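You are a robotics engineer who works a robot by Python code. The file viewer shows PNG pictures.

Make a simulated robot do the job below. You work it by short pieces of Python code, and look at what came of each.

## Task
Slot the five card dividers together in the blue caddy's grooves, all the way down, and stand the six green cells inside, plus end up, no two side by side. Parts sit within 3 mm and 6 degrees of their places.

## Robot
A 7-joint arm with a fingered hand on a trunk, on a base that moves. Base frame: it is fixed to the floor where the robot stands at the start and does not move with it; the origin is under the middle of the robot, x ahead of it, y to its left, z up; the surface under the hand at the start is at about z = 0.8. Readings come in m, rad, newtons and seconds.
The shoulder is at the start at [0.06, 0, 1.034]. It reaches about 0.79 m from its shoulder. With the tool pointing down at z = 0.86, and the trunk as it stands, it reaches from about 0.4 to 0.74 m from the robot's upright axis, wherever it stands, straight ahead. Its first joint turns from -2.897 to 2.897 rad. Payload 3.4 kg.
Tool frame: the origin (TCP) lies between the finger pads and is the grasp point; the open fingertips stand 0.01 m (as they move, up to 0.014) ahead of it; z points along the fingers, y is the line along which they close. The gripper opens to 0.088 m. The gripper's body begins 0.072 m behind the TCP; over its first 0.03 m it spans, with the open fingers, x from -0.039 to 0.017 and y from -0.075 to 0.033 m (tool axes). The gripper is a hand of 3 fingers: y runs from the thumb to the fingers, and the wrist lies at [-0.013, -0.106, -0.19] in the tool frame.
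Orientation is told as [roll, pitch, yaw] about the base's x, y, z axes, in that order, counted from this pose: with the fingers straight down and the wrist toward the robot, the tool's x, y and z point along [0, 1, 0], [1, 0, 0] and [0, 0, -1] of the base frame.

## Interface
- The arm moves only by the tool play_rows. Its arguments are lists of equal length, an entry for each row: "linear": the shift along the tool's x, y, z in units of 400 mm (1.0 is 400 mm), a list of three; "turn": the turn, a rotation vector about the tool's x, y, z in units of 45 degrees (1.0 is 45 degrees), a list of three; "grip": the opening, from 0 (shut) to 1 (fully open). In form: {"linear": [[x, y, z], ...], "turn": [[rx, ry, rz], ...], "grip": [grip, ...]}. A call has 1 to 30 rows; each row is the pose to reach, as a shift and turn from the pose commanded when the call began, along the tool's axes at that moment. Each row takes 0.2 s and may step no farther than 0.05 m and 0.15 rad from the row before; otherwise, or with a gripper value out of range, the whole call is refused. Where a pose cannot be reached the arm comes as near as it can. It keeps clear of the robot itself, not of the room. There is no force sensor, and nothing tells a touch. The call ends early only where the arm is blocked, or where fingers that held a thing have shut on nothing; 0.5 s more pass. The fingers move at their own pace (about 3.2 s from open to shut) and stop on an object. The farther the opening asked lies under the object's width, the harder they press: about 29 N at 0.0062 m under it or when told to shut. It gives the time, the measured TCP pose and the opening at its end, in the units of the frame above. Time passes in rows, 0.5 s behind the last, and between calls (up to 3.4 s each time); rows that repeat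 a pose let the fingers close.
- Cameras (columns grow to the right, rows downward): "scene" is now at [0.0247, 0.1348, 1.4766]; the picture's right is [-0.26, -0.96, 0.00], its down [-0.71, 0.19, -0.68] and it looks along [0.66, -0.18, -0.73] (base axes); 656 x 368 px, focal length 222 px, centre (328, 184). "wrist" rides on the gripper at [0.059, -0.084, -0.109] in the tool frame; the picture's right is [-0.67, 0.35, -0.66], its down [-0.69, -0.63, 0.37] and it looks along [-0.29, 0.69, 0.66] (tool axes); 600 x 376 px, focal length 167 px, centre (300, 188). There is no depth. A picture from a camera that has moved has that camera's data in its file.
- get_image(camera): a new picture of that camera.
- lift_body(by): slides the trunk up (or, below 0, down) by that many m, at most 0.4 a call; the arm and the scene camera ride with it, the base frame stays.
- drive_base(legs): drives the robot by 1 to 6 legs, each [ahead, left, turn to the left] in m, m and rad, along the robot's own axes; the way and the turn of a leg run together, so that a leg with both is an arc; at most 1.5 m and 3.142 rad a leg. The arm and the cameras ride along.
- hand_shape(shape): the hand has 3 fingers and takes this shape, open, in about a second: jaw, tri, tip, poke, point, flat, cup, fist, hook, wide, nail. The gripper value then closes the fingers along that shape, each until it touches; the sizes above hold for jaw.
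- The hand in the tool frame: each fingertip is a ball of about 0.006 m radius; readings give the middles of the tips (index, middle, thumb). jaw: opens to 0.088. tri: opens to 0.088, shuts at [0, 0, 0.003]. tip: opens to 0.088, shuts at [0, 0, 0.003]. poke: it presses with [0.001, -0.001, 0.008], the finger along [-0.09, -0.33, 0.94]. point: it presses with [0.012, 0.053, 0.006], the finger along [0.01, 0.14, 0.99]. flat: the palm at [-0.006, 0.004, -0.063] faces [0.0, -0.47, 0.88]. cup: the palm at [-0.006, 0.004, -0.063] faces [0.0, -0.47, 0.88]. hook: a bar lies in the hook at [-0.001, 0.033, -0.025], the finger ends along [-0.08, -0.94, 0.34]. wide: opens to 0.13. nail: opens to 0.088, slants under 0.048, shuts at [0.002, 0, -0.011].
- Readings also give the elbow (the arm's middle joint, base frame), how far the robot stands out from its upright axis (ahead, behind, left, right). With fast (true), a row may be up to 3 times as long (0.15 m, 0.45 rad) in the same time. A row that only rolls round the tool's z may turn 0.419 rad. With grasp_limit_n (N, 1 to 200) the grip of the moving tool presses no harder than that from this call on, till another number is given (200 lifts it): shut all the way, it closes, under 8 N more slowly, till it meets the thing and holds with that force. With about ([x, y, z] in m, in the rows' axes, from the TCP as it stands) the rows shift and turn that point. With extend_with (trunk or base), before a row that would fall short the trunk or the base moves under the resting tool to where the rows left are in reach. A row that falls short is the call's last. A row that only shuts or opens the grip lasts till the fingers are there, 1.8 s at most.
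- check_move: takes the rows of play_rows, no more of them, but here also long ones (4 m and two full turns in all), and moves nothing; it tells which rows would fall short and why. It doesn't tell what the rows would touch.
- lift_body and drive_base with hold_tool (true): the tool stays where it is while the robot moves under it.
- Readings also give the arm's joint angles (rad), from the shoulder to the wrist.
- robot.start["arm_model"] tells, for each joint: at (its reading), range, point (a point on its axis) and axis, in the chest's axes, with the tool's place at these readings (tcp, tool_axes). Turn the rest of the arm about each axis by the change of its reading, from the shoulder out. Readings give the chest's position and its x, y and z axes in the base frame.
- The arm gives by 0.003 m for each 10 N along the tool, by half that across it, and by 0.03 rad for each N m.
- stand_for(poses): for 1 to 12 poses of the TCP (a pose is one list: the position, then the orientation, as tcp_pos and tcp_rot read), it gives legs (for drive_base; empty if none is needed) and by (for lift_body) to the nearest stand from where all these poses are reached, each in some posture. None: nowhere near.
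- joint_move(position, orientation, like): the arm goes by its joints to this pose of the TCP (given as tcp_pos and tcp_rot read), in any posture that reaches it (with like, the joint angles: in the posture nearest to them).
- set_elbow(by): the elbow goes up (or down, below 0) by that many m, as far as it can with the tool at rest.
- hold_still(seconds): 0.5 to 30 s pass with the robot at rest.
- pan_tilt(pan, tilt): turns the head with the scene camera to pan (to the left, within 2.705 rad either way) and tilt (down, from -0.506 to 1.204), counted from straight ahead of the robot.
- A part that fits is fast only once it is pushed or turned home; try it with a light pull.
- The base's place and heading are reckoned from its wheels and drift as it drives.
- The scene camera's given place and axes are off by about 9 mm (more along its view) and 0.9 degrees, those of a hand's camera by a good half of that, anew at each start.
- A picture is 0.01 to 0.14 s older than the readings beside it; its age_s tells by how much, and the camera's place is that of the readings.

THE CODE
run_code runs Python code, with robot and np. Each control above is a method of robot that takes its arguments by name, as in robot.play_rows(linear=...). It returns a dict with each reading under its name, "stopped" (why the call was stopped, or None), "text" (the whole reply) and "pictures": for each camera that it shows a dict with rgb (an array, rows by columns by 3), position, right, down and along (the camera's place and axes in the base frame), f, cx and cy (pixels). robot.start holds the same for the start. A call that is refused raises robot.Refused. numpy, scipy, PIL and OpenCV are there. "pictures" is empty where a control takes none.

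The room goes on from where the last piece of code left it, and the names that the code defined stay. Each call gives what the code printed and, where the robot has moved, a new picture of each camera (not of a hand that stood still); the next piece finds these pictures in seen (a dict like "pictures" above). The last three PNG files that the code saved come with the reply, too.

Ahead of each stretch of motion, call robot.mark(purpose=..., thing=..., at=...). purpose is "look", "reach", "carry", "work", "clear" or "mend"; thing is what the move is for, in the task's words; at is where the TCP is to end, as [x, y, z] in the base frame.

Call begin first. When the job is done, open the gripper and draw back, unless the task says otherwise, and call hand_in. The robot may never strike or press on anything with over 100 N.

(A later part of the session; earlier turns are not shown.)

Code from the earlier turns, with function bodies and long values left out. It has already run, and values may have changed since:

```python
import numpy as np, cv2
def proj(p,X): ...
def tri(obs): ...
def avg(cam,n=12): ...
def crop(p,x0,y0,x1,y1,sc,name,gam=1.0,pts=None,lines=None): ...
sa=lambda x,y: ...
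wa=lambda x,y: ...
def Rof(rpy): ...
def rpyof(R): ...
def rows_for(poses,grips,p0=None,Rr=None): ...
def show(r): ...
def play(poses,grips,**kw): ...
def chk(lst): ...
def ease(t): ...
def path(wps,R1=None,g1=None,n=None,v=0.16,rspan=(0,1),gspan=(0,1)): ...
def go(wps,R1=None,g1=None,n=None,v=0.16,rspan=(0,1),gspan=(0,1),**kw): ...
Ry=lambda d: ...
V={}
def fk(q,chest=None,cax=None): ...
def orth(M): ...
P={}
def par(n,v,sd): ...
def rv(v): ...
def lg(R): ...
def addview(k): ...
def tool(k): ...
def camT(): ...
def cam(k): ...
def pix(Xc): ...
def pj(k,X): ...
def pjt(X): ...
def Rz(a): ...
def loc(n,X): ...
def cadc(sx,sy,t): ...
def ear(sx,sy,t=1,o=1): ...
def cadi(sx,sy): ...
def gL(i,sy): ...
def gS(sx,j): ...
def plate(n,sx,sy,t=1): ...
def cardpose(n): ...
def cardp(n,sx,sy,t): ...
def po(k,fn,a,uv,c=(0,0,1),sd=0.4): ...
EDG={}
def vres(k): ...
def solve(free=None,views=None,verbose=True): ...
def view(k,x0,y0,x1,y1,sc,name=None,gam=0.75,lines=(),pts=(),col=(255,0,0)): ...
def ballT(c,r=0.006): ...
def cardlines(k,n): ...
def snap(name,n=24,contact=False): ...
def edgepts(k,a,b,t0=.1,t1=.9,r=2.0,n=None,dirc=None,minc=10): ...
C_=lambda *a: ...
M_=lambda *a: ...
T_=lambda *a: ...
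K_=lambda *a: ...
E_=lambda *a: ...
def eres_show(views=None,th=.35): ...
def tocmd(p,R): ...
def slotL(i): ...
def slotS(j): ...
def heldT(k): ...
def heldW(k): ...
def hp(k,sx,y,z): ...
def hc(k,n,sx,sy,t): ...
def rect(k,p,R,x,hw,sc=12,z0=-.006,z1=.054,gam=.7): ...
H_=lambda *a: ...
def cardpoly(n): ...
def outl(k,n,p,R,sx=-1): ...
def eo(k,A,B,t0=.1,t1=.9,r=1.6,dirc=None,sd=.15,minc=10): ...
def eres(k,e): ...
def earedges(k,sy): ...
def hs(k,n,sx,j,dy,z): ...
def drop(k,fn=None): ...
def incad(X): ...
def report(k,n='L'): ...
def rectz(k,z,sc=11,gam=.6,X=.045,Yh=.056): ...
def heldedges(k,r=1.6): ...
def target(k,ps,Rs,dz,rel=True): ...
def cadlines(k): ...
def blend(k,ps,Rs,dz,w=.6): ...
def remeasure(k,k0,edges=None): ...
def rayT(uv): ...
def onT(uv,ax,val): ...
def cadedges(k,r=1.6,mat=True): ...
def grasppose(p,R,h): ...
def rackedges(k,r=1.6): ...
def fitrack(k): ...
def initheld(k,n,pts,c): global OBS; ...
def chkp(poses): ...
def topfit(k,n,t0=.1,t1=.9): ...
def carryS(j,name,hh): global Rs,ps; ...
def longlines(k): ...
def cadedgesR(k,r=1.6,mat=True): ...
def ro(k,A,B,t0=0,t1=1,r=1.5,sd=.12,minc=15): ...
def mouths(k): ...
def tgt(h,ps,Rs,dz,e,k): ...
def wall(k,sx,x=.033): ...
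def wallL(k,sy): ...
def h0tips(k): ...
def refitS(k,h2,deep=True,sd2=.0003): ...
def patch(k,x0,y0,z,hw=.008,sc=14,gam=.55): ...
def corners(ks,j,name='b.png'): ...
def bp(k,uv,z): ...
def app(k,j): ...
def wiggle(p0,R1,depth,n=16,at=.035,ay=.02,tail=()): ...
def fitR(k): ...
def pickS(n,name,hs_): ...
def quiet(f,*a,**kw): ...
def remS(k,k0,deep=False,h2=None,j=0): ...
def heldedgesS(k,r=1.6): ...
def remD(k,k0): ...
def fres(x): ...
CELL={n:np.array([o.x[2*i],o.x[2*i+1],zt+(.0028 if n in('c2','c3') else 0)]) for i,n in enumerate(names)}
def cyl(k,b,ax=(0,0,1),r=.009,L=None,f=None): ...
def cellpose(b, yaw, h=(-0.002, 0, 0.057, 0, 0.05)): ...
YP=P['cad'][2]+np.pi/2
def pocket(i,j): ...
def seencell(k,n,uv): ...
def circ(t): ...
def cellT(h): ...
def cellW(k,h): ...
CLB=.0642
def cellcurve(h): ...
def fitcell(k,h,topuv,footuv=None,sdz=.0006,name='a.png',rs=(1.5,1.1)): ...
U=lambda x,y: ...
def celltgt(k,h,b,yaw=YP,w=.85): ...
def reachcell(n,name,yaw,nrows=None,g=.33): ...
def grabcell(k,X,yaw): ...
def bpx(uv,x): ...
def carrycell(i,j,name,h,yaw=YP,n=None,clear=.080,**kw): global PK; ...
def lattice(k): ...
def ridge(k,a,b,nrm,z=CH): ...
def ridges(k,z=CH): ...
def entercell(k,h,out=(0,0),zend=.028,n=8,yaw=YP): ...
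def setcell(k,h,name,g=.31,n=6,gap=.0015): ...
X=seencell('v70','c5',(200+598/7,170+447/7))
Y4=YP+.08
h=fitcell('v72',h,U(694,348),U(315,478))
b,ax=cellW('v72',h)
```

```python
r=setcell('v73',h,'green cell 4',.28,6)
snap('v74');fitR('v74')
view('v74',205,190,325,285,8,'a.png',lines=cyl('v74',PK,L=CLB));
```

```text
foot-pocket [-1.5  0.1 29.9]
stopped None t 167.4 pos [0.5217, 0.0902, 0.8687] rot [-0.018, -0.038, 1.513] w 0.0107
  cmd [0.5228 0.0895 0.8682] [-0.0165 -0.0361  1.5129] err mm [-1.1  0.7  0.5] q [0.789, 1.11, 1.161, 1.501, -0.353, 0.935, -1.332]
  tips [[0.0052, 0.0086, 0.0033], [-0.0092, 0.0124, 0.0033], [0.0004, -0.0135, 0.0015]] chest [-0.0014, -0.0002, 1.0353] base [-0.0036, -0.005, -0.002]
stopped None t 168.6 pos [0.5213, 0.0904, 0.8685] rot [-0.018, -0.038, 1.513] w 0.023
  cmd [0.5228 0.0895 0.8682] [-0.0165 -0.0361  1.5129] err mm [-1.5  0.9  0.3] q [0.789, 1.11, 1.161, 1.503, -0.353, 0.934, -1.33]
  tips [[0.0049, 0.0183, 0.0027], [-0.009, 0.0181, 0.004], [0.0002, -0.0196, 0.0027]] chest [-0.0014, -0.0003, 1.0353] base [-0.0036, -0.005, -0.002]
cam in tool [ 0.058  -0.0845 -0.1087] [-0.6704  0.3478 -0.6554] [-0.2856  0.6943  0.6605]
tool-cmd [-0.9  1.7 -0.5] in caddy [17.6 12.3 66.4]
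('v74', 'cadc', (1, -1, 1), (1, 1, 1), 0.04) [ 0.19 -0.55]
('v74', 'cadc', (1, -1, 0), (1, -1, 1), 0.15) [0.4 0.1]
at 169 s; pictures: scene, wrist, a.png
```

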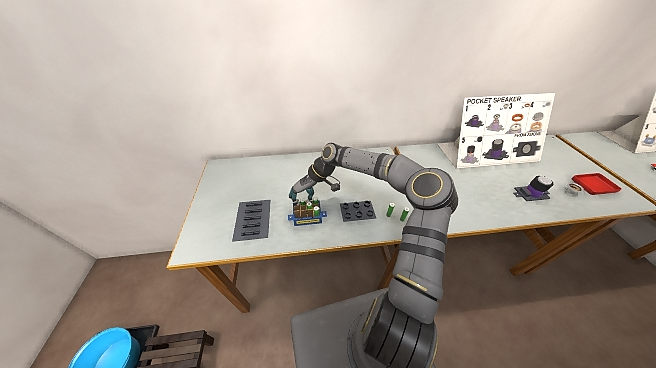

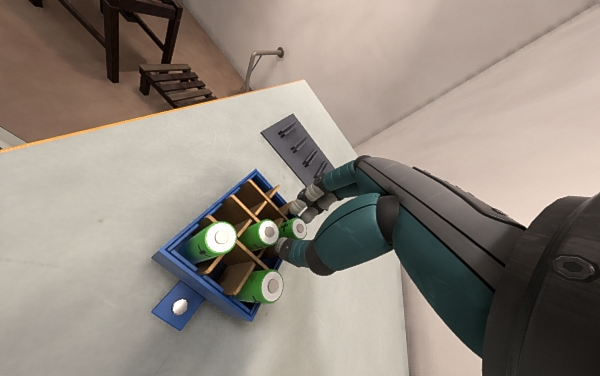

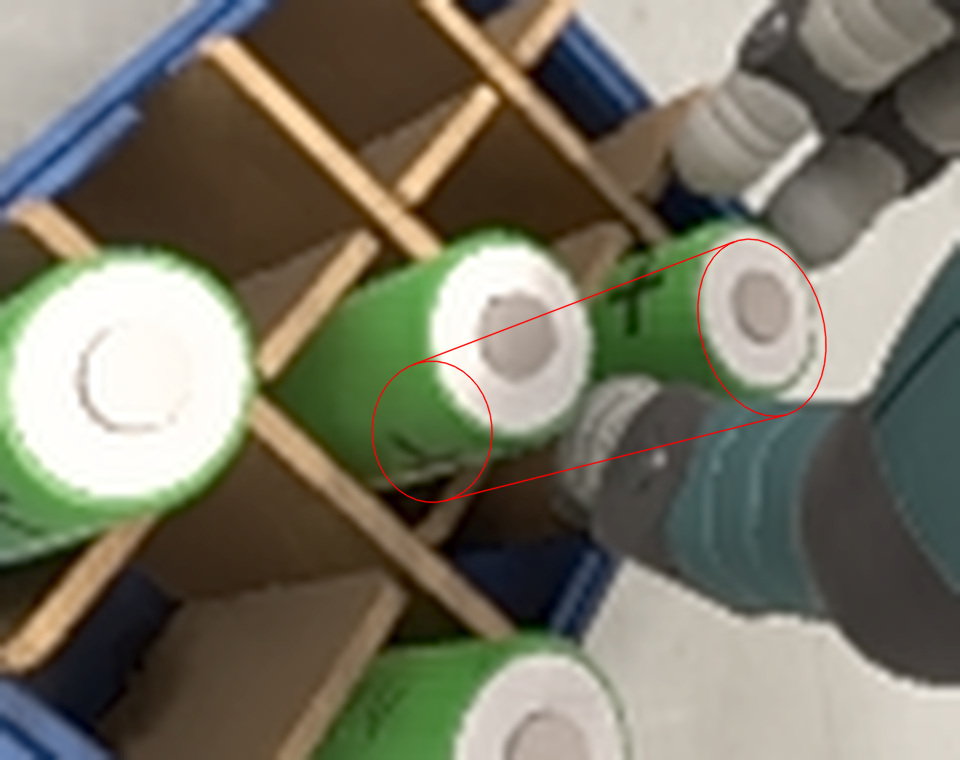

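```python
po_,gr=reachcell('c4','green cell 5',Y4,15,g=.33)
chkp(po_)
r=play(po_,gr)
snap('v75')
view('v75',200,170,340,290,7,'a.png',lines=cyl('v75',CELL['c4'],L=CLB));
```

```text
every row is in reach
fingertips at the last pose, as now bent (base frame): [[0.421, -0.193, 0.881], [0.435, -0.194, 0.88], [0.424, -0.23, 0.879]]
stopped None t 172.2 pos [0.4242, -0.2122, 0.8835] rot [-0.007, -0.05, 1.517] w 0.0278
  cmd [ 0.4242 -0.2118  0.8843] [-0.     -0.05    1.5127] err mm [-0.  -0.4 -0.8] q [1.374, 1.157, 1.166, 1.309, -0.363, 1.48, -1.857]
  tips [[0.005, 0.021, 0.003], [-0.0088, 0.0194, 0.0034], [0.0001, -0.0213, 0.0027]] chest [-0.0016, -0.0005, 1.0359] base [-0.0036, -0.005, -0.002]
cam in tool [ 0.0589 -0.0845 -0.1118] [-0.6709  0.3499 -0.6539] [-0.2837  0.6935  0.6622]
at 172 s; pictures: scene, wrist, a.png
```

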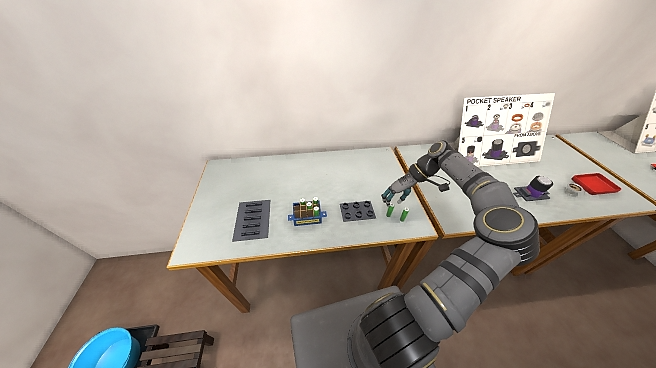

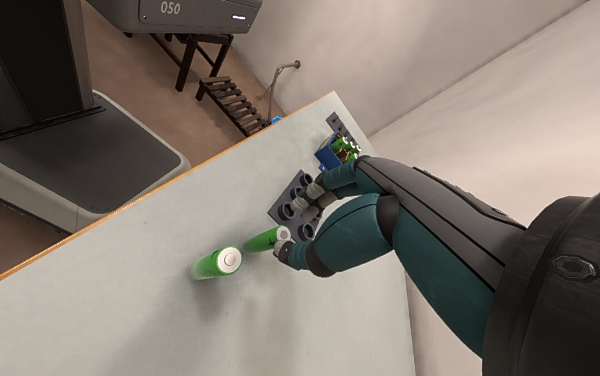

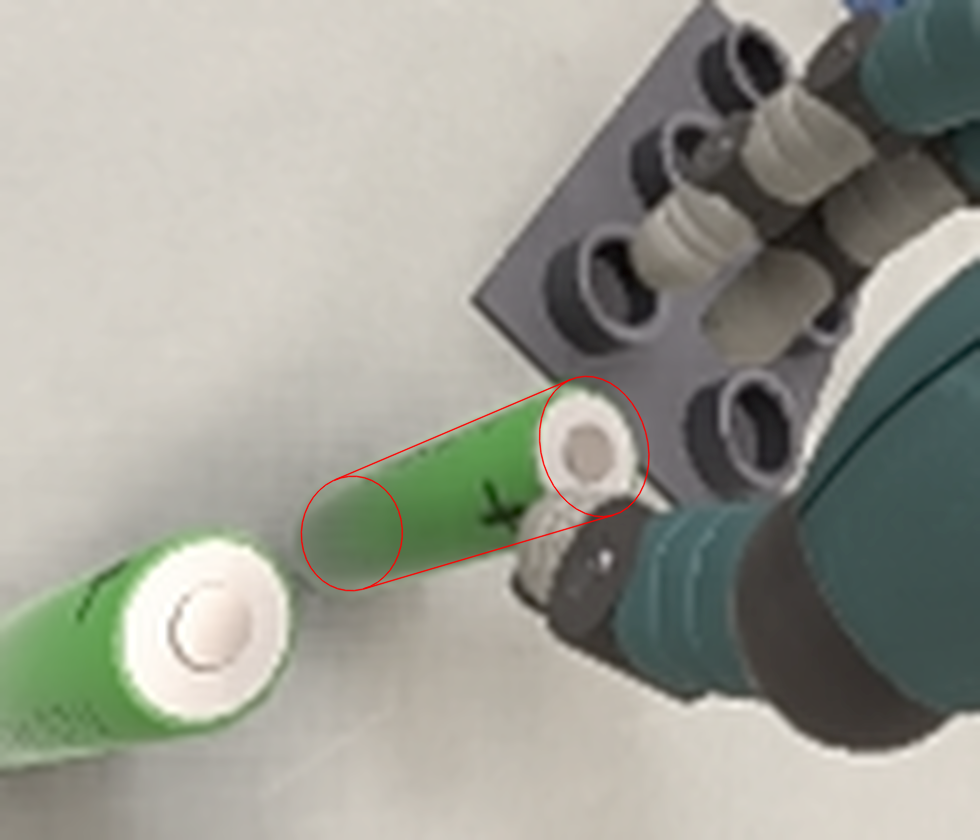

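```python
X=seencell('v75','c4',(200+590/7,170+451/7))
X6=seencell('v75','c6',(200+215/7,170+625/7))
r=grabcell('v75',X,Y4)
snap('v76')
view('v76',225,190,325,275,9,'a.png',lines=cyl('v76',X,L=CLB));
print(circ(V['v76']['tips']))
```

```text
c4 seen-model mm [-0.7 -1.5  0. ] tool-cmd [-0.5 -0.5 -0.1]
c6 seen-model mm [-0.8 -0.6  0. ] tool-cmd [-0.5 -0.5 -0.1]
stopped None t 175.0 pos [0.4256, -0.2124, 0.8599] rot [0.004, -0.05, 1.517] w 0.0099
  cmd [ 0.4241 -0.2126  0.8617] [-0.     -0.05    1.5127] err mm [ 1.5  0.2 -1.8] q [1.365, 1.215, 1.157, 1.302, -0.408, 1.457, -1.859]
  tips [[0.0059, 0.0066, 0.0025], [-0.0103, 0.0104, 0.0031], [0.0001, -0.0132, 0.0024]] chest [-0.0006, -0.0001, 1.0358] base [-0.0036, -0.005, -0.002]
cam in tool [ 0.06   -0.0852 -0.1106] [-0.6692  0.346  -0.6575] [-0.2882  0.6948  0.6589]
(array([-0.0045, -0.0011]), np.float64(0.012914173320885845), array([ 36.69  , 116.9078, -69.3437]))
at 175 s; pictures: scene, wrist, a.png
```

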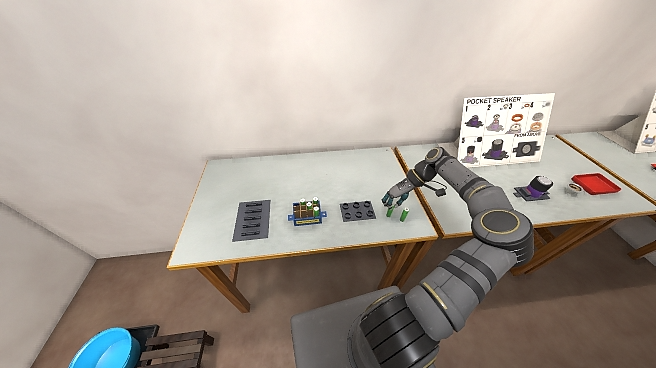

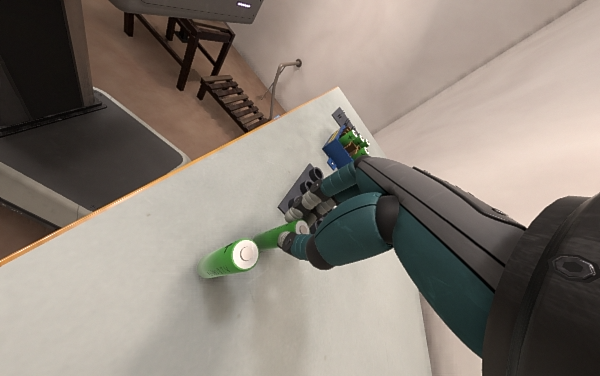

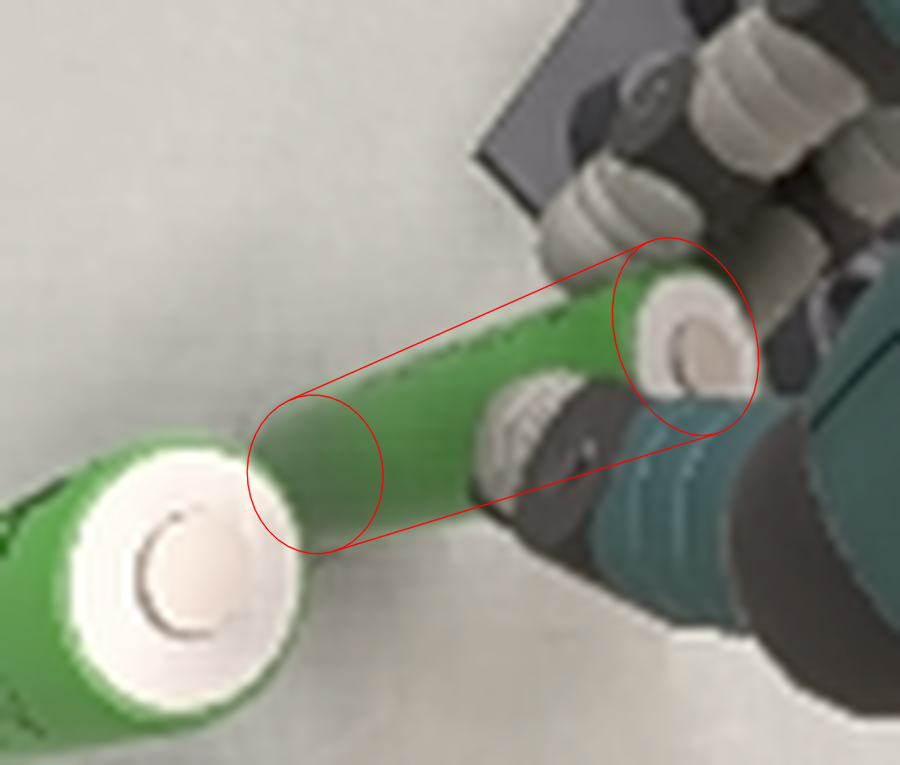

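```python
h=np.array([-.0055,-.0007,.0568,.04,.042]);Y5=YP+.04
r=carrycell(-1,.5,'green cell 5',h,Y5,n=18,clear=.082)
snap('v77');fitR('v77')
view('v77',225,190,325,275,9,'a.png',lines=cyl('v77',*cellW('v77',h),L=CLB));
```

```text
stopped None t 179.1 pos [0.4752, 0.0959, 0.9216] rot [-0.039, -0.04, 1.475] w 0.0096
  cmd [0.476  0.0964 0.9221] [-0.04   -0.042   1.4735] err mm [-0.8 -0.5 -0.5] q [0.99, 0.887, 1.293, 1.775, -0.23, 0.862, -1.278]
  tips [[0.0059, 0.0066, 0.0025], [-0.009, 0.0112, 0.0027], [0.0001, -0.0132, 0.0024]] chest [0.0002, -0.0004, 1.0343] base [-0.0036, -0.005, -0.002]
cam in tool [ 0.0584 -0.0841 -0.1103] [-0.6695  0.3471 -0.6568] [-0.2877  0.6941  0.66  ]
tool-cmd [-0.8  0.3  0.1] in caddy [-29.4  11.3 120.9]
at 179 s; pictures: scene, wrist, a.png
```

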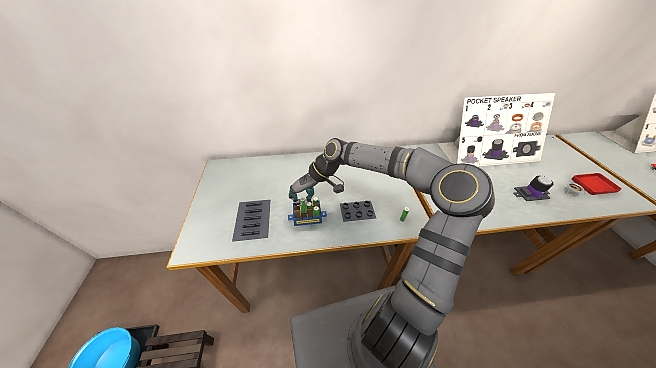

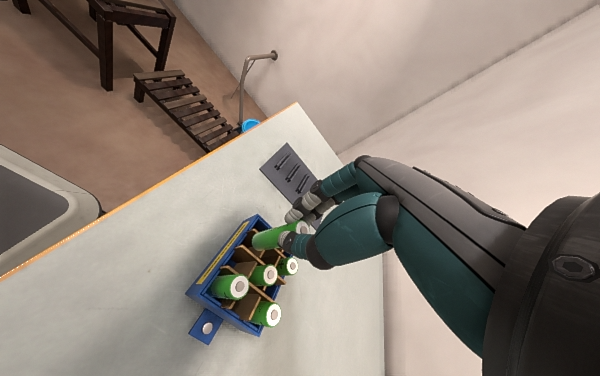

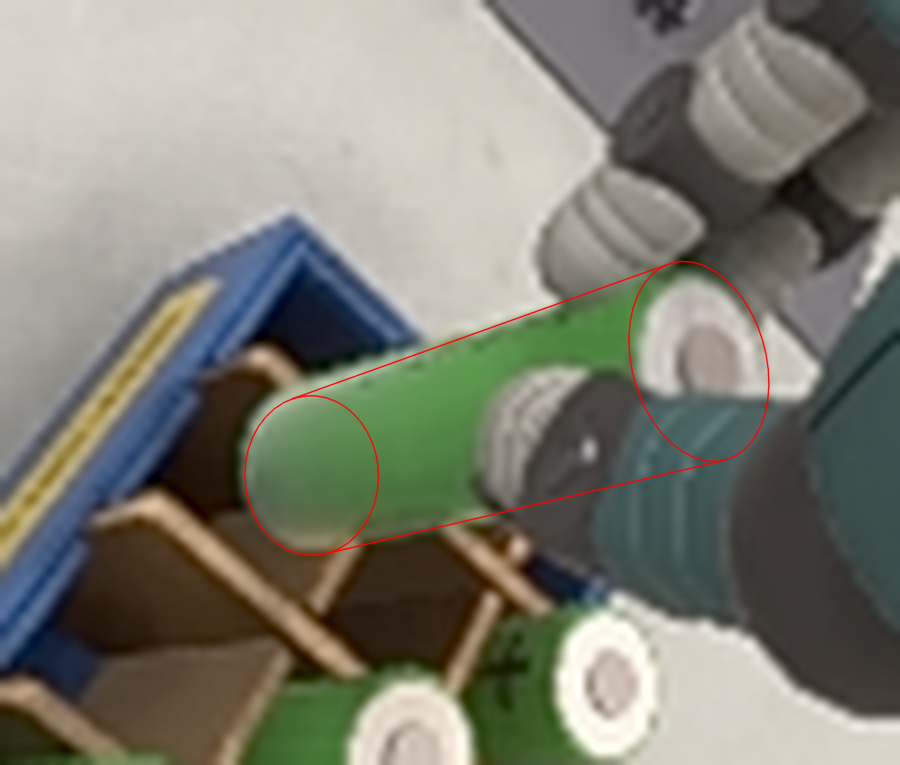

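```python
h=fitcell('v77',h,U(710,358),U(310,469))
b,ax=cellW('v77',h)
if np.linalg.norm((b-PK)[:2])<.003:
    r=entercell('v77',h,(-1,0),.030,8,Y5)
    snap('v78');fitR('v78')
    view('v78',225,190,325,275,9,'b.png',lines=cyl('v78',*cellW('v78',h),L=CLB));
```

```text
h [-0.0054 -0.0011  0.0564  0.0613  0.04  ] circ [-0.0046 -0.0011] res [(16, 0.1), (8, -0.47), (13, 0.0)]
foot-pocket mm [-2.3 -0.8 57. ] top [ -0.9  -0.8 122. ]
stopped None t 181.0 pos [0.4766, 0.0979, 0.8928] rot [-0.062, -0.036, 1.477] w 0.0089
  cmd [0.477  0.0966 0.8953] [-0.0614 -0.04    1.4739] err mm [-0.4  1.3 -2.5] q [0.962, 0.925, 1.243, 1.799, -0.265, 0.787, -1.302]
  tips [[0.0059, 0.0066, 0.0025], [-0.01, 0.0108, 0.0031], [-0.0005, -0.0132, 0.0031]] chest [0.0003, -0.0004, 1.0343] base [-0.0036, -0.005, -0.002]
cam in tool [ 0.0577 -0.0845 -0.1106] [-0.6712  0.3481 -0.6545] [-0.2838  0.6949  0.6607]
tool-cmd [ 0.7  1.1 -1.1] in caddy [-27.1  12.7  93. ]
('v78', 'cadc', (1, -1, 1), (1, 1, 1), 0.04) [-0.02  1.54]
at 181 s; pictures: scene, wrist, a.png, b.png
```

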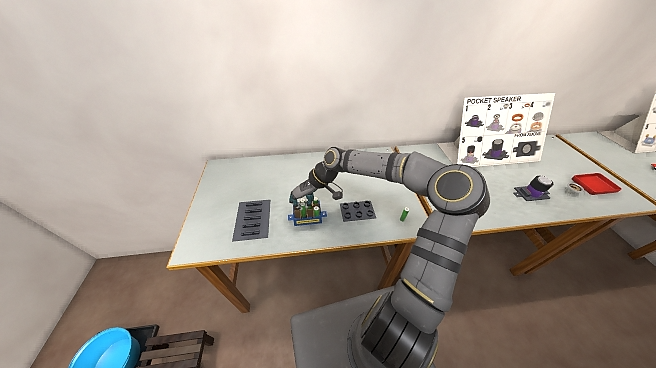

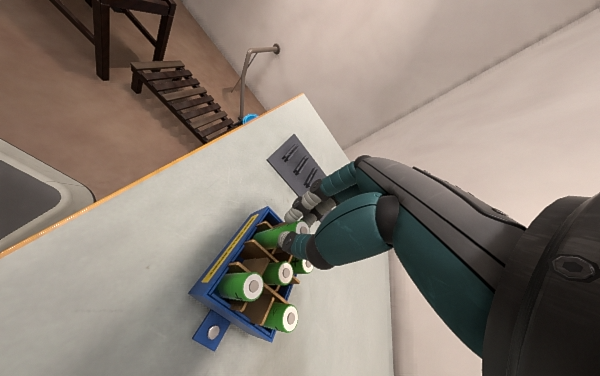

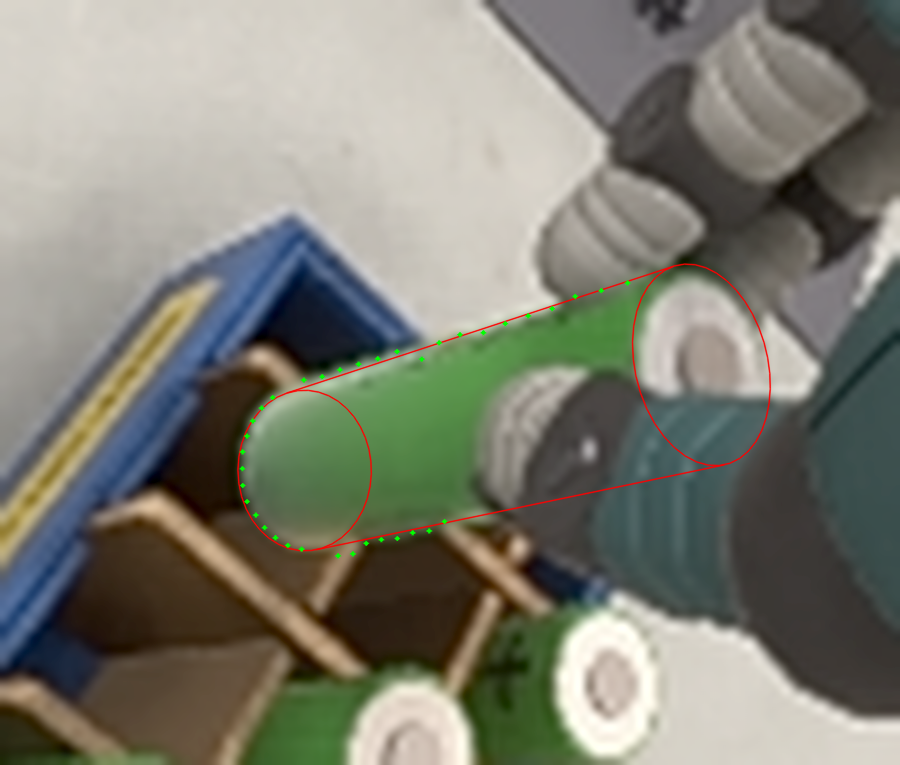

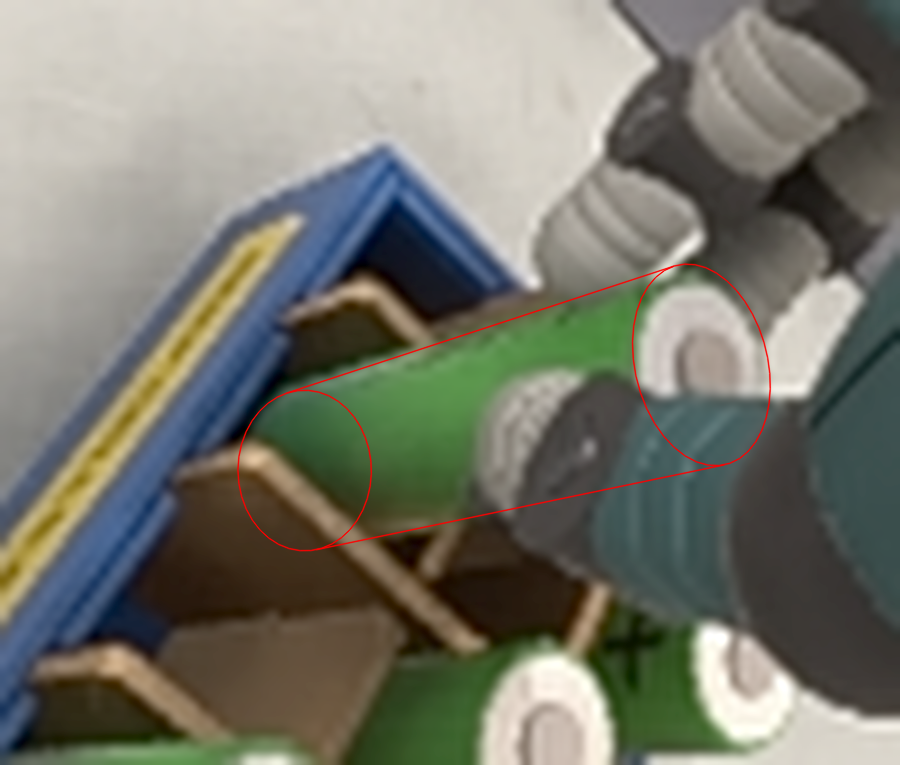

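```python
r=setcell('v78',h,'green cell 5',.28,6)
snap('v79');fitR('v79')
view('v79',205,190,325,305,8,'a.png',lines=cyl('v79',PK,L=CLB));
```

```text
foot-pocket [ 1.3  0.4 29.2]
stopped None t 182.7 pos [0.4749, 0.098, 0.8665] rot [-0.062, -0.036, 1.477] w 0.0089
  cmd [0.4758 0.0963 0.8676] [-0.0614 -0.04    1.4739] err mm [-0.9  1.7 -1.1] q [0.941, 0.969, 1.19, 1.817, -0.293, 0.731, -1.323]
  tips [[0.0059, 0.0066, 0.0025], [-0.01, 0.0108, 0.0031], [-0.0005, -0.0132, 0.0031]] chest [0.0003, -0.0004, 1.0343] base [-0.0036, -0.005, -0.002]
stopped None t 183.9 pos [0.4748, 0.0981, 0.8665] rot [-0.062, -0.036, 1.477] w 0.0216
  cmd [0.4758 0.0963 0.8676] [-0.0614 -0.04    1.4739] err mm [-1.   1.8 -1.1] q [0.941, 0.969, 1.19, 1.817, -0.293, 0.73, -1.323]
  tips [[0.0054, 0.0175, 0.0034], [-0.0102, 0.0178, 0.004], [-0.0006, -0.0197, 0.0031]] chest [0.0002, -0.0004, 1.0343] base [-0.0036, -0.005, -0.002]
cam in tool [ 0.0572 -0.0862 -0.1104] [-0.6716  0.3462 -0.655 ] [-0.2854  0.6949  0.66  ]
tool-cmd [ 0.2  1.3 -1. ] in caddy [-28.7  12.3  65.3]
at 184 s; pictures: scene, wrist, a.png
```

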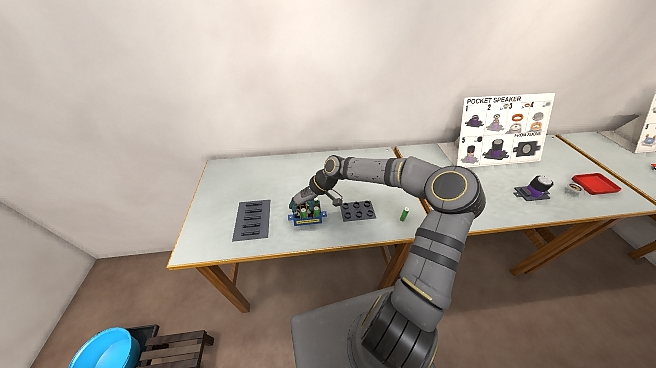

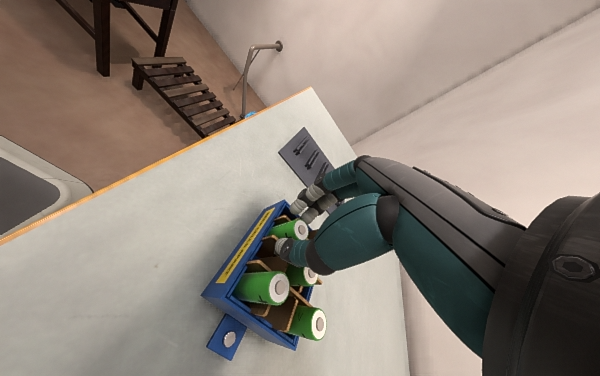

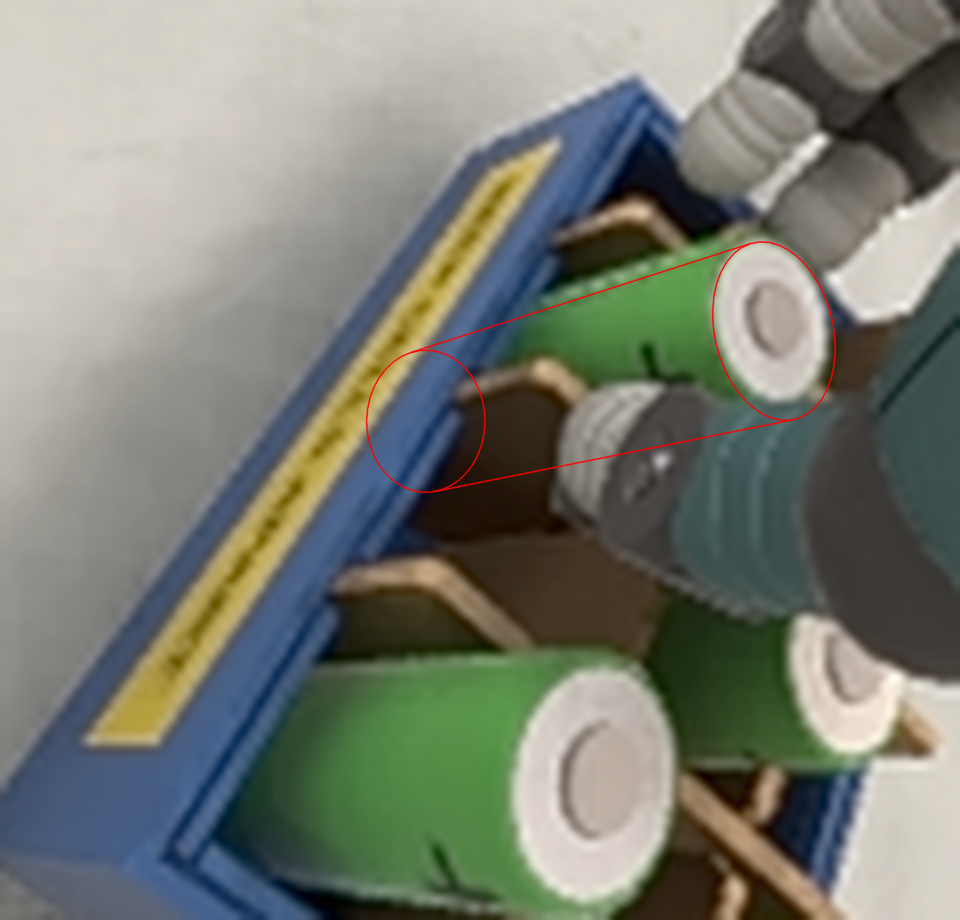

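```python
CELL['c6']=CELL['c6']+np.array([-.0003,-.0005,0])
po_,gr=reachcell('c6','green cell 6',Y4,16,g=.33)
chkp(po_)
r=play(po_,gr)
snap('v80')
view('v80',200,170,340,290,7,'a.png',lines=cyl('v80',CELL['c6'],L=CLB));
```

```text
every row is in reach
fingertips at the last pose, as now bent (base frame): [[0.39, -0.235, 0.881], [0.405, -0.235, 0.88], [0.393, -0.272, 0.879]]
stopped None t 187.5 pos [0.3933, -0.2538, 0.8828] rot [-0.006, -0.051, 1.511] w 0.0272
  cmd [ 0.3932 -0.2533  0.8843] [ 0.     -0.05    1.5127] err mm [ 0.1 -0.5 -1.5] q [1.447, 1.164, 1.143, 1.262, -0.374, 1.555, -1.946]
  tips [[0.0053, 0.0192, 0.003], [-0.0089, 0.0198, 0.0042], [-0.0002, -0.0206, 0.0023]] chest [-0.0005, 0.0008, 1.0359] base [-0.0036, -0.005, -0.002]
cam in tool [ 0.0578 -0.0846 -0.1097] [-0.6702  0.35   -0.6543] [-0.2837  0.6938  0.6617]
at 188 s; pictures: scene, wrist, a.png
```

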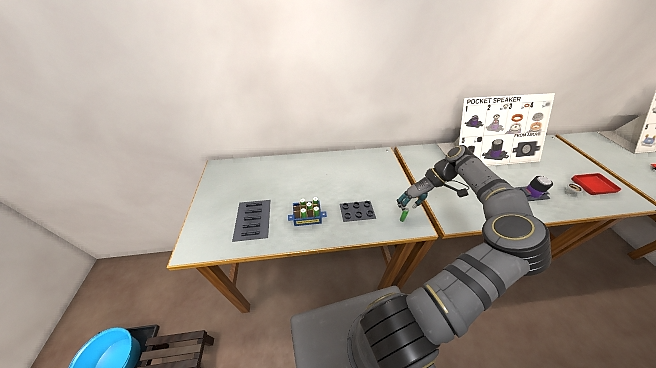

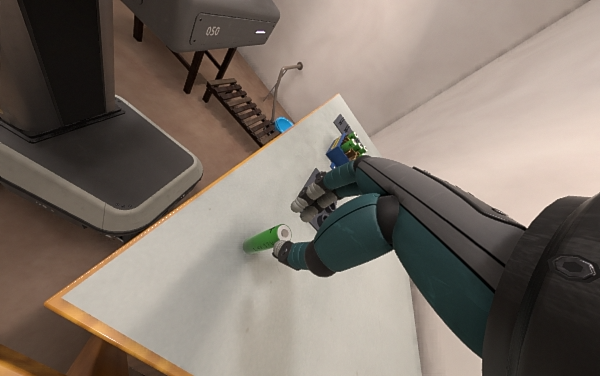

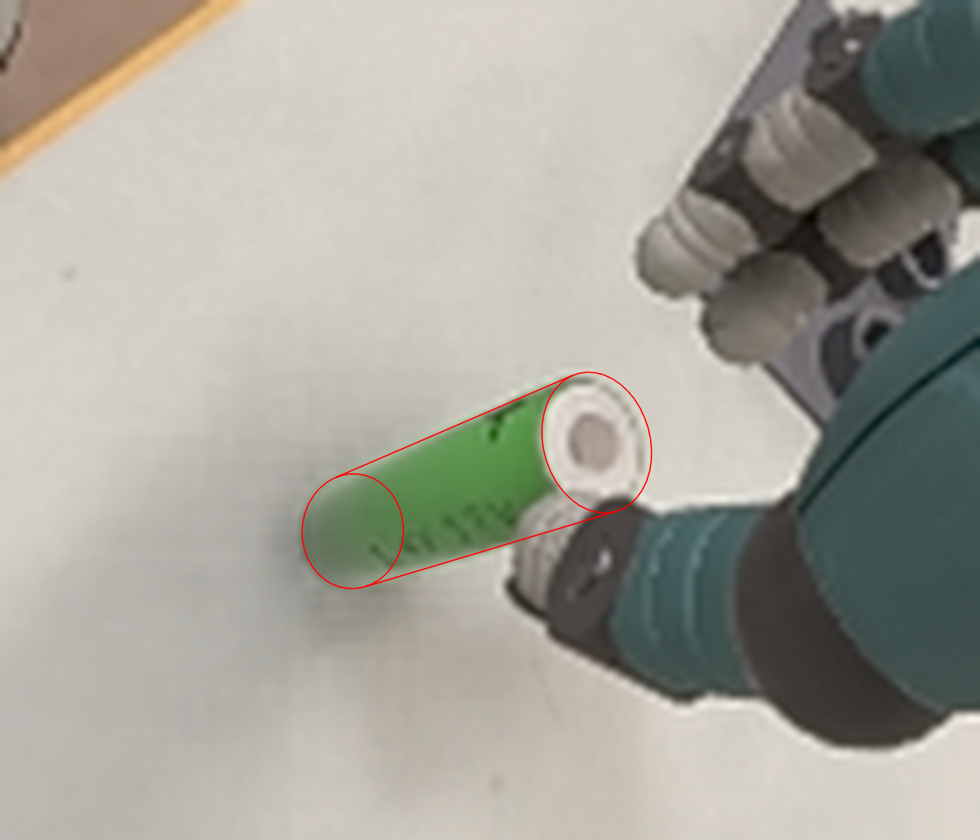

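```python
X=seencell('v80','c6',(200+597/7,170+440/7))
r=grabcell('v80',X,Y4)
snap('v81')
view('v81',225,190,325,275,9,'a.png',lines=cyl('v81',X,L=CLB));
print(circ(V['v81']['tips']))
```

```text
c6 seen-model mm [-0.5 -0.2  0. ] tool-cmd [-0.  -0.5 -1.1]
stopped None t 190.3 pos [0.3934, -0.2538, 0.8612] rot [0.002, -0.051, 1.511] w 0.0095
  cmd [ 0.3929 -0.2528  0.8624] [-0.     -0.05    1.5127] err mm [ 0.5 -1.  -1.2] q [1.433, 1.199, 1.112, 1.264, -0.391, 1.522, -1.962]
  tips [[0.0055, 0.0083, 0.0036], [-0.0087, 0.0127, 0.0037], [-0.0003, -0.011, 0.0013]] chest [-0.0005, 0.0009, 1.0359] base [-0.0036, -0.005, -0.002]
cam in tool [ 0.0585 -0.0837 -0.1092] [-0.6692  0.3507 -0.6551] [-0.2835  0.6944  0.6614]
(array([-0.0046,  0.0008]), np.float64(0.012572749979822707), array([ 36.5416, 109.0263, -69.9945]))
at 190 s; pictures: scene, wrist, a.png
```

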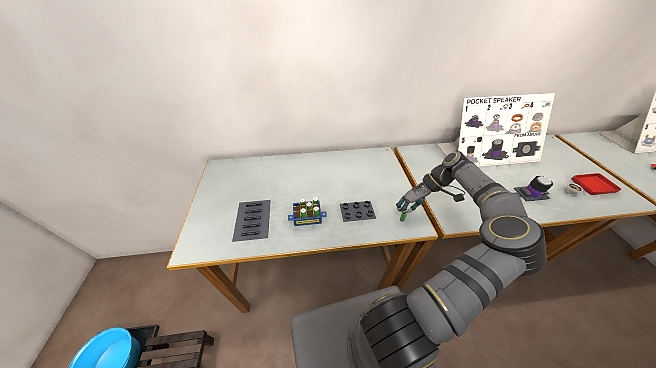

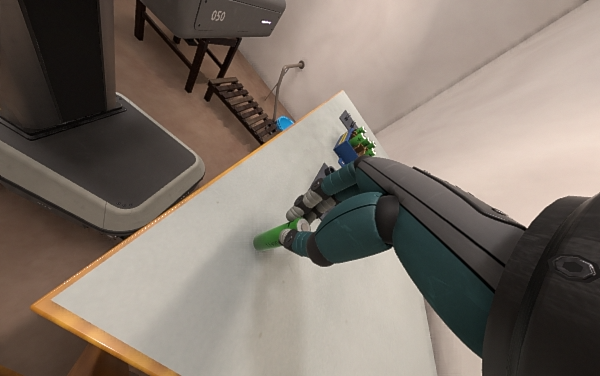

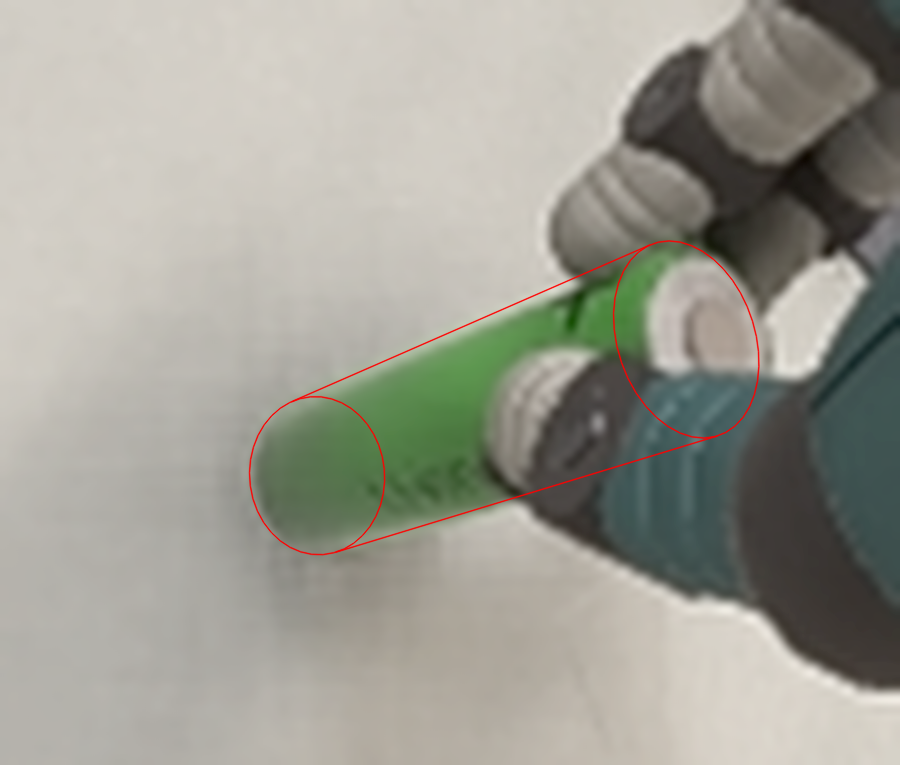

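```python
h=fitcell('v81',[-.005,.001,.057,.02,.07],U(718,338),U(320,478),rs=(1.,))
Y6=YP+.14
r=carrycell(0,1.5,'green cell 6',h,Y6,n=20,clear=.082)
snap('v82');fitR('v82')
view('v82',225,190,325,275,9,'a.png',lines=cyl('v82',*cellW('v82',h),L=CLB));
```

```text
h [-0.006   0.0015  0.0571  0.0282  0.0781] circ [-0.0046  0.0008] res [(15, -0.08), (4, 0.51), (12, -0.07)]
foot-pocket mm [ -36.8 -357.5   -4.6] top [ -35.  -355.5   60.4]
Traceback (most recent call last):
  File "code118", line 3, in <module>
    r=carrycell(0,1.5,'green cell 6',h,Y6,n=20,clear=.082)
  File "code101", line 7, in carrycell
    return go(wp,RH,n=n or int(np.ceil((L+.11)/.02)),rspan=(.25,.9),**kw)
  File "code6", line 18, in go
    return play(*path(wps,R1,g1,n,v,rspan,gspan),**kw)
  File "code5", line 19, in play
    r=robot.play_rows(**rows_for(poses,grips),**kw)
Refused: row 10 steps farther than a row can; nothing moved
at 190 s; pictures: scene, wrist, a.png
```

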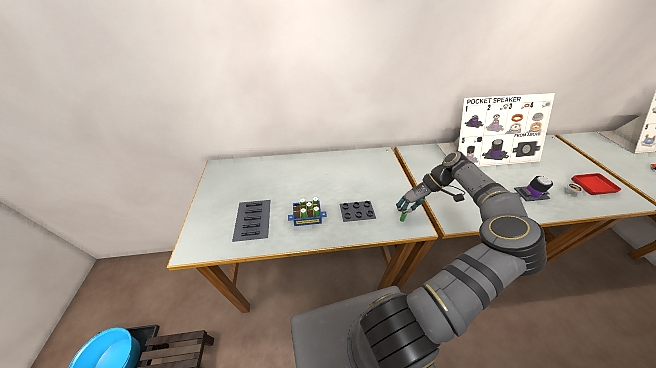

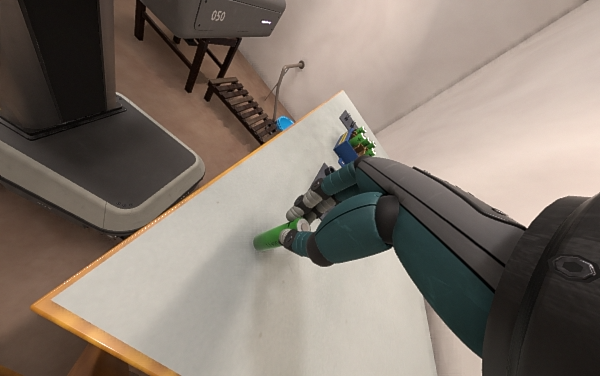

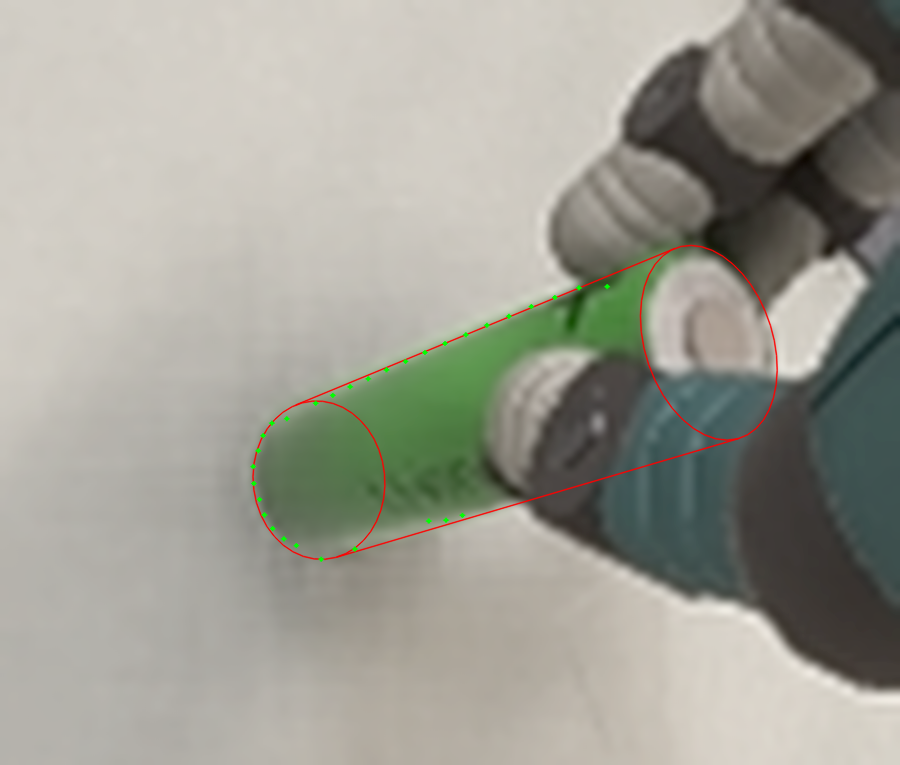

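```python
r=carrycell(0,1.5,'green cell 6',h,Y6,n=23,clear=.082)
snap('v82');fitR('v82')
view('v82',225,190,325,275,9,'a.png',lines=cyl('v82',*cellW('v82',h),L=CLB));
```

```text
stopped None t 195.3 pos [0.5012, 0.1131, 0.9232] rot [-0.028, -0.076, 1.579] w 0.0107
  cmd [0.5011 0.1129 0.9222] [-0.0282 -0.0781  1.5738] err mm [0.1 0.2 1. ] q [0.826, 0.984, 1.232, 1.569, -0.227, 0.984, -1.358]
  tips [[0.0056, 0.0083, 0.0019], [-0.0102, 0.0126, 0.0029], [-0.0003, -0.011, 0.0013]] chest [0.0003, -0.0006, 1.0358] base [-0.0036, -0.005, -0.002]
cam in tool [ 0.0591 -0.0849 -0.1083] [-0.671   0.3461 -0.6557] [-0.2863  0.6949  0.6596]
none ('v82', 'ear', (-1, -1, 0), (1, -1, 0), 0.1)
none ('v82', 'ear', (-1, -1, 0), (1, -1, 0), 0.1)
tool-cmd [-1.2 -3.2  2.6] in caddy [ -6.7  27.6 123.5]
('v82', 'cadc', (-1, -1, 0), (-1, 1, 0), 0.01) [-0.41 -0.4 ]
('v82', 'cadc', (1, -1, 0), (1, -1, 1), 0.15) [0.91 1.13]
('v82', 'cadc', (-1, 1, 0), (-1, 1, 1), 0.3) [0.24 0.42]
('v82', 'plate', ('mat', -1, -1, 0), ('mat', 1, -1, 0), 0.03) [0.67 0.73]
at 195 s; pictures: scene, wrist, a.png
```

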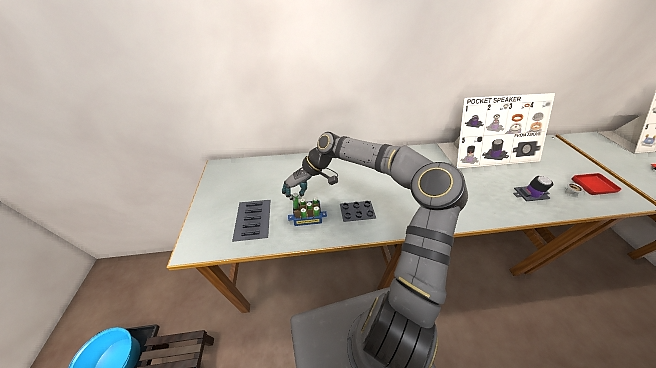

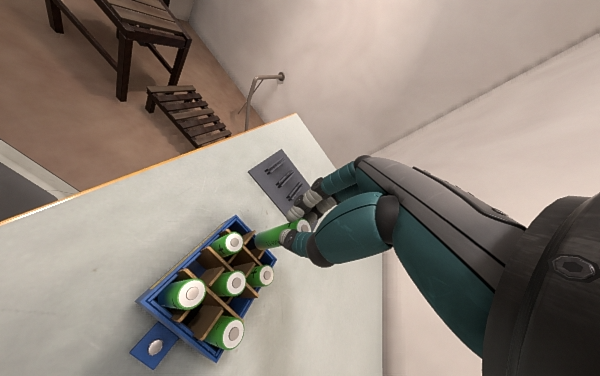

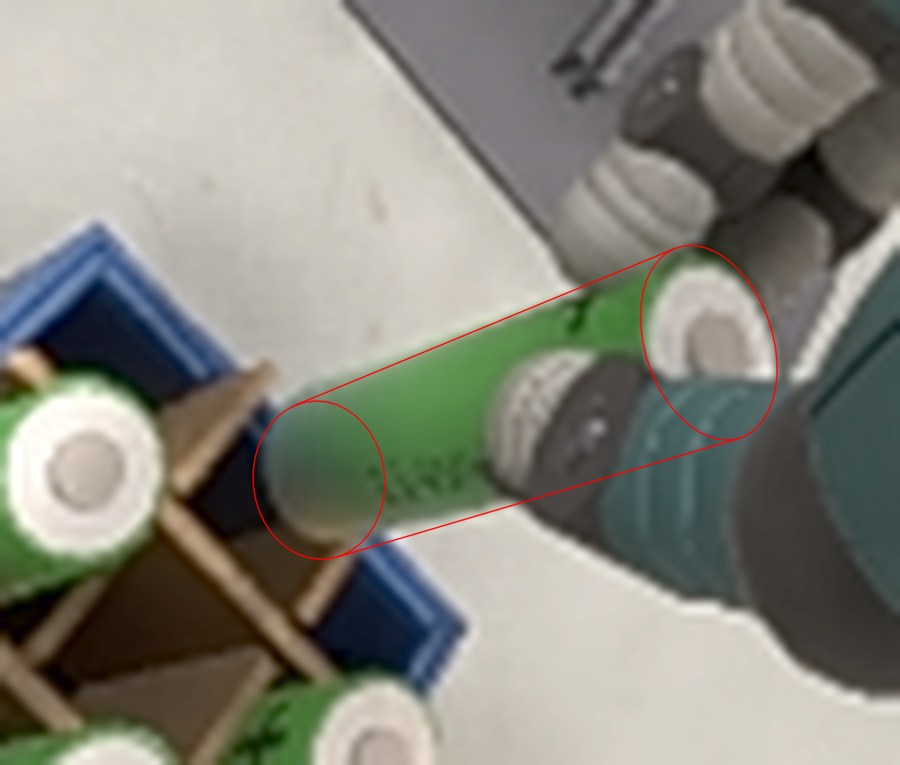

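```python
view('v82',120,200,300,376,5,'a.png',lines=cadlines('v82')+lattice('v82'));ridges('v82')
```

```text
S -1 [None, (-2.55, 0.9, 0), None]
S 0 [None, None, None]
S 1 [(-0.15, 4.1, 10), None, None]
L -0.5 [(-0.15, 4.1, 12), (0.25, 2.3, 45), None, (0.5, 2.4, 35)]
L 0.5 [(-0.2, 2.4, 45), (0.6, 2.6, 15), (-0.15, 2.5, 34), (-0.1, 2.6, 37)]
at 195 s; pictures: a.png
```

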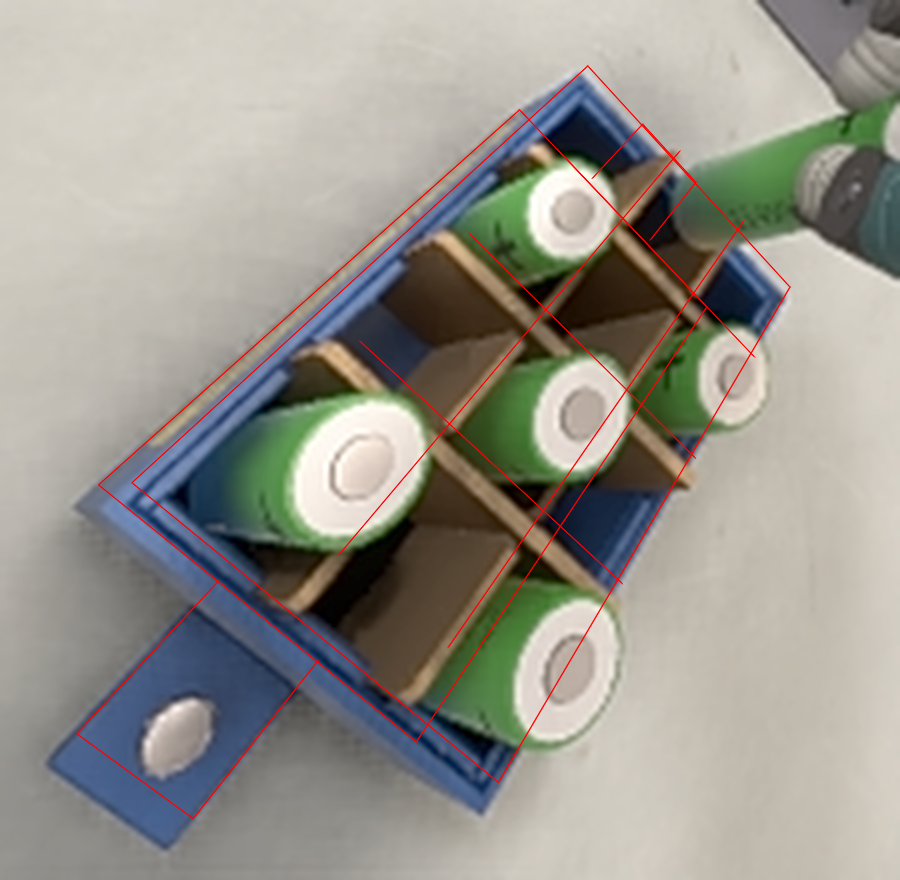

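```python
def fitR2(k):
    drop(k,('cadc','ear','plate'));P['V'+k][:]=0;solve(['V'+k],[k],False)
    for r_ in(2.2,1.6,1.3):
        cadedgesR(k,r_)
        for kk in [q for q in EDG if q[0]==k and q[1]=='cadc' and q[2:4]==((1,-1,1),(1,1,1))]: del EDG[kk]
        solve(['V'+k],[k],False)
    print('tool-cmd',np.round((tool(k)[0]-V[k]['cp'])*1000,1),'in caddy',np.round(incad(tool(k)[0])*1000,1));eres_show([k],.4)
fitR2('v82')
view('v82',120,200,300,376,5,'b.png',lines=cadlines('v82')+lattice('v82'));ridges('v82')
h=fitcell('v82',h,U(720,347),U(329,465))
```

```text
tool-cmd [-0.3  0.8 -0.1] in caddy [ -6.4  31.6 120.9]
S -1 [(-0.05, 2.3, 34), (0.1, 2.4, 88), (0.25, 2.3, 50)]
S 0 [(-0.15, 2.5, 116), (0.15, 2.5, 29), (-0.1, 2.6, 103)]
S 1 [(1.35, 2.1, 14), (-0.25, 2.7, 118), (0.05, 2.5, 12)]
L -0.5 [(-0.2, 4.2, 5), (0.05, 2.3, 61), None, (0.1, 2.6, 47)]
L 0.5 [(-0.7, 2.4, 54), (-0.05, 3.1, 12), (-0.7, 2.4, 41), (-0.7, 2.6, 52)]
h [-0.0064  0.0012  0.057   0.0385  0.0382] circ [-0.0049  0.001 ] res [(16, -0.09), (8, 0.06), (13, 0.04)]
foot-pocket mm [-1.1  2.2 56.5] top [ -0.   -0.4 121.5]
at 195 s; pictures: b.png, a.png
```

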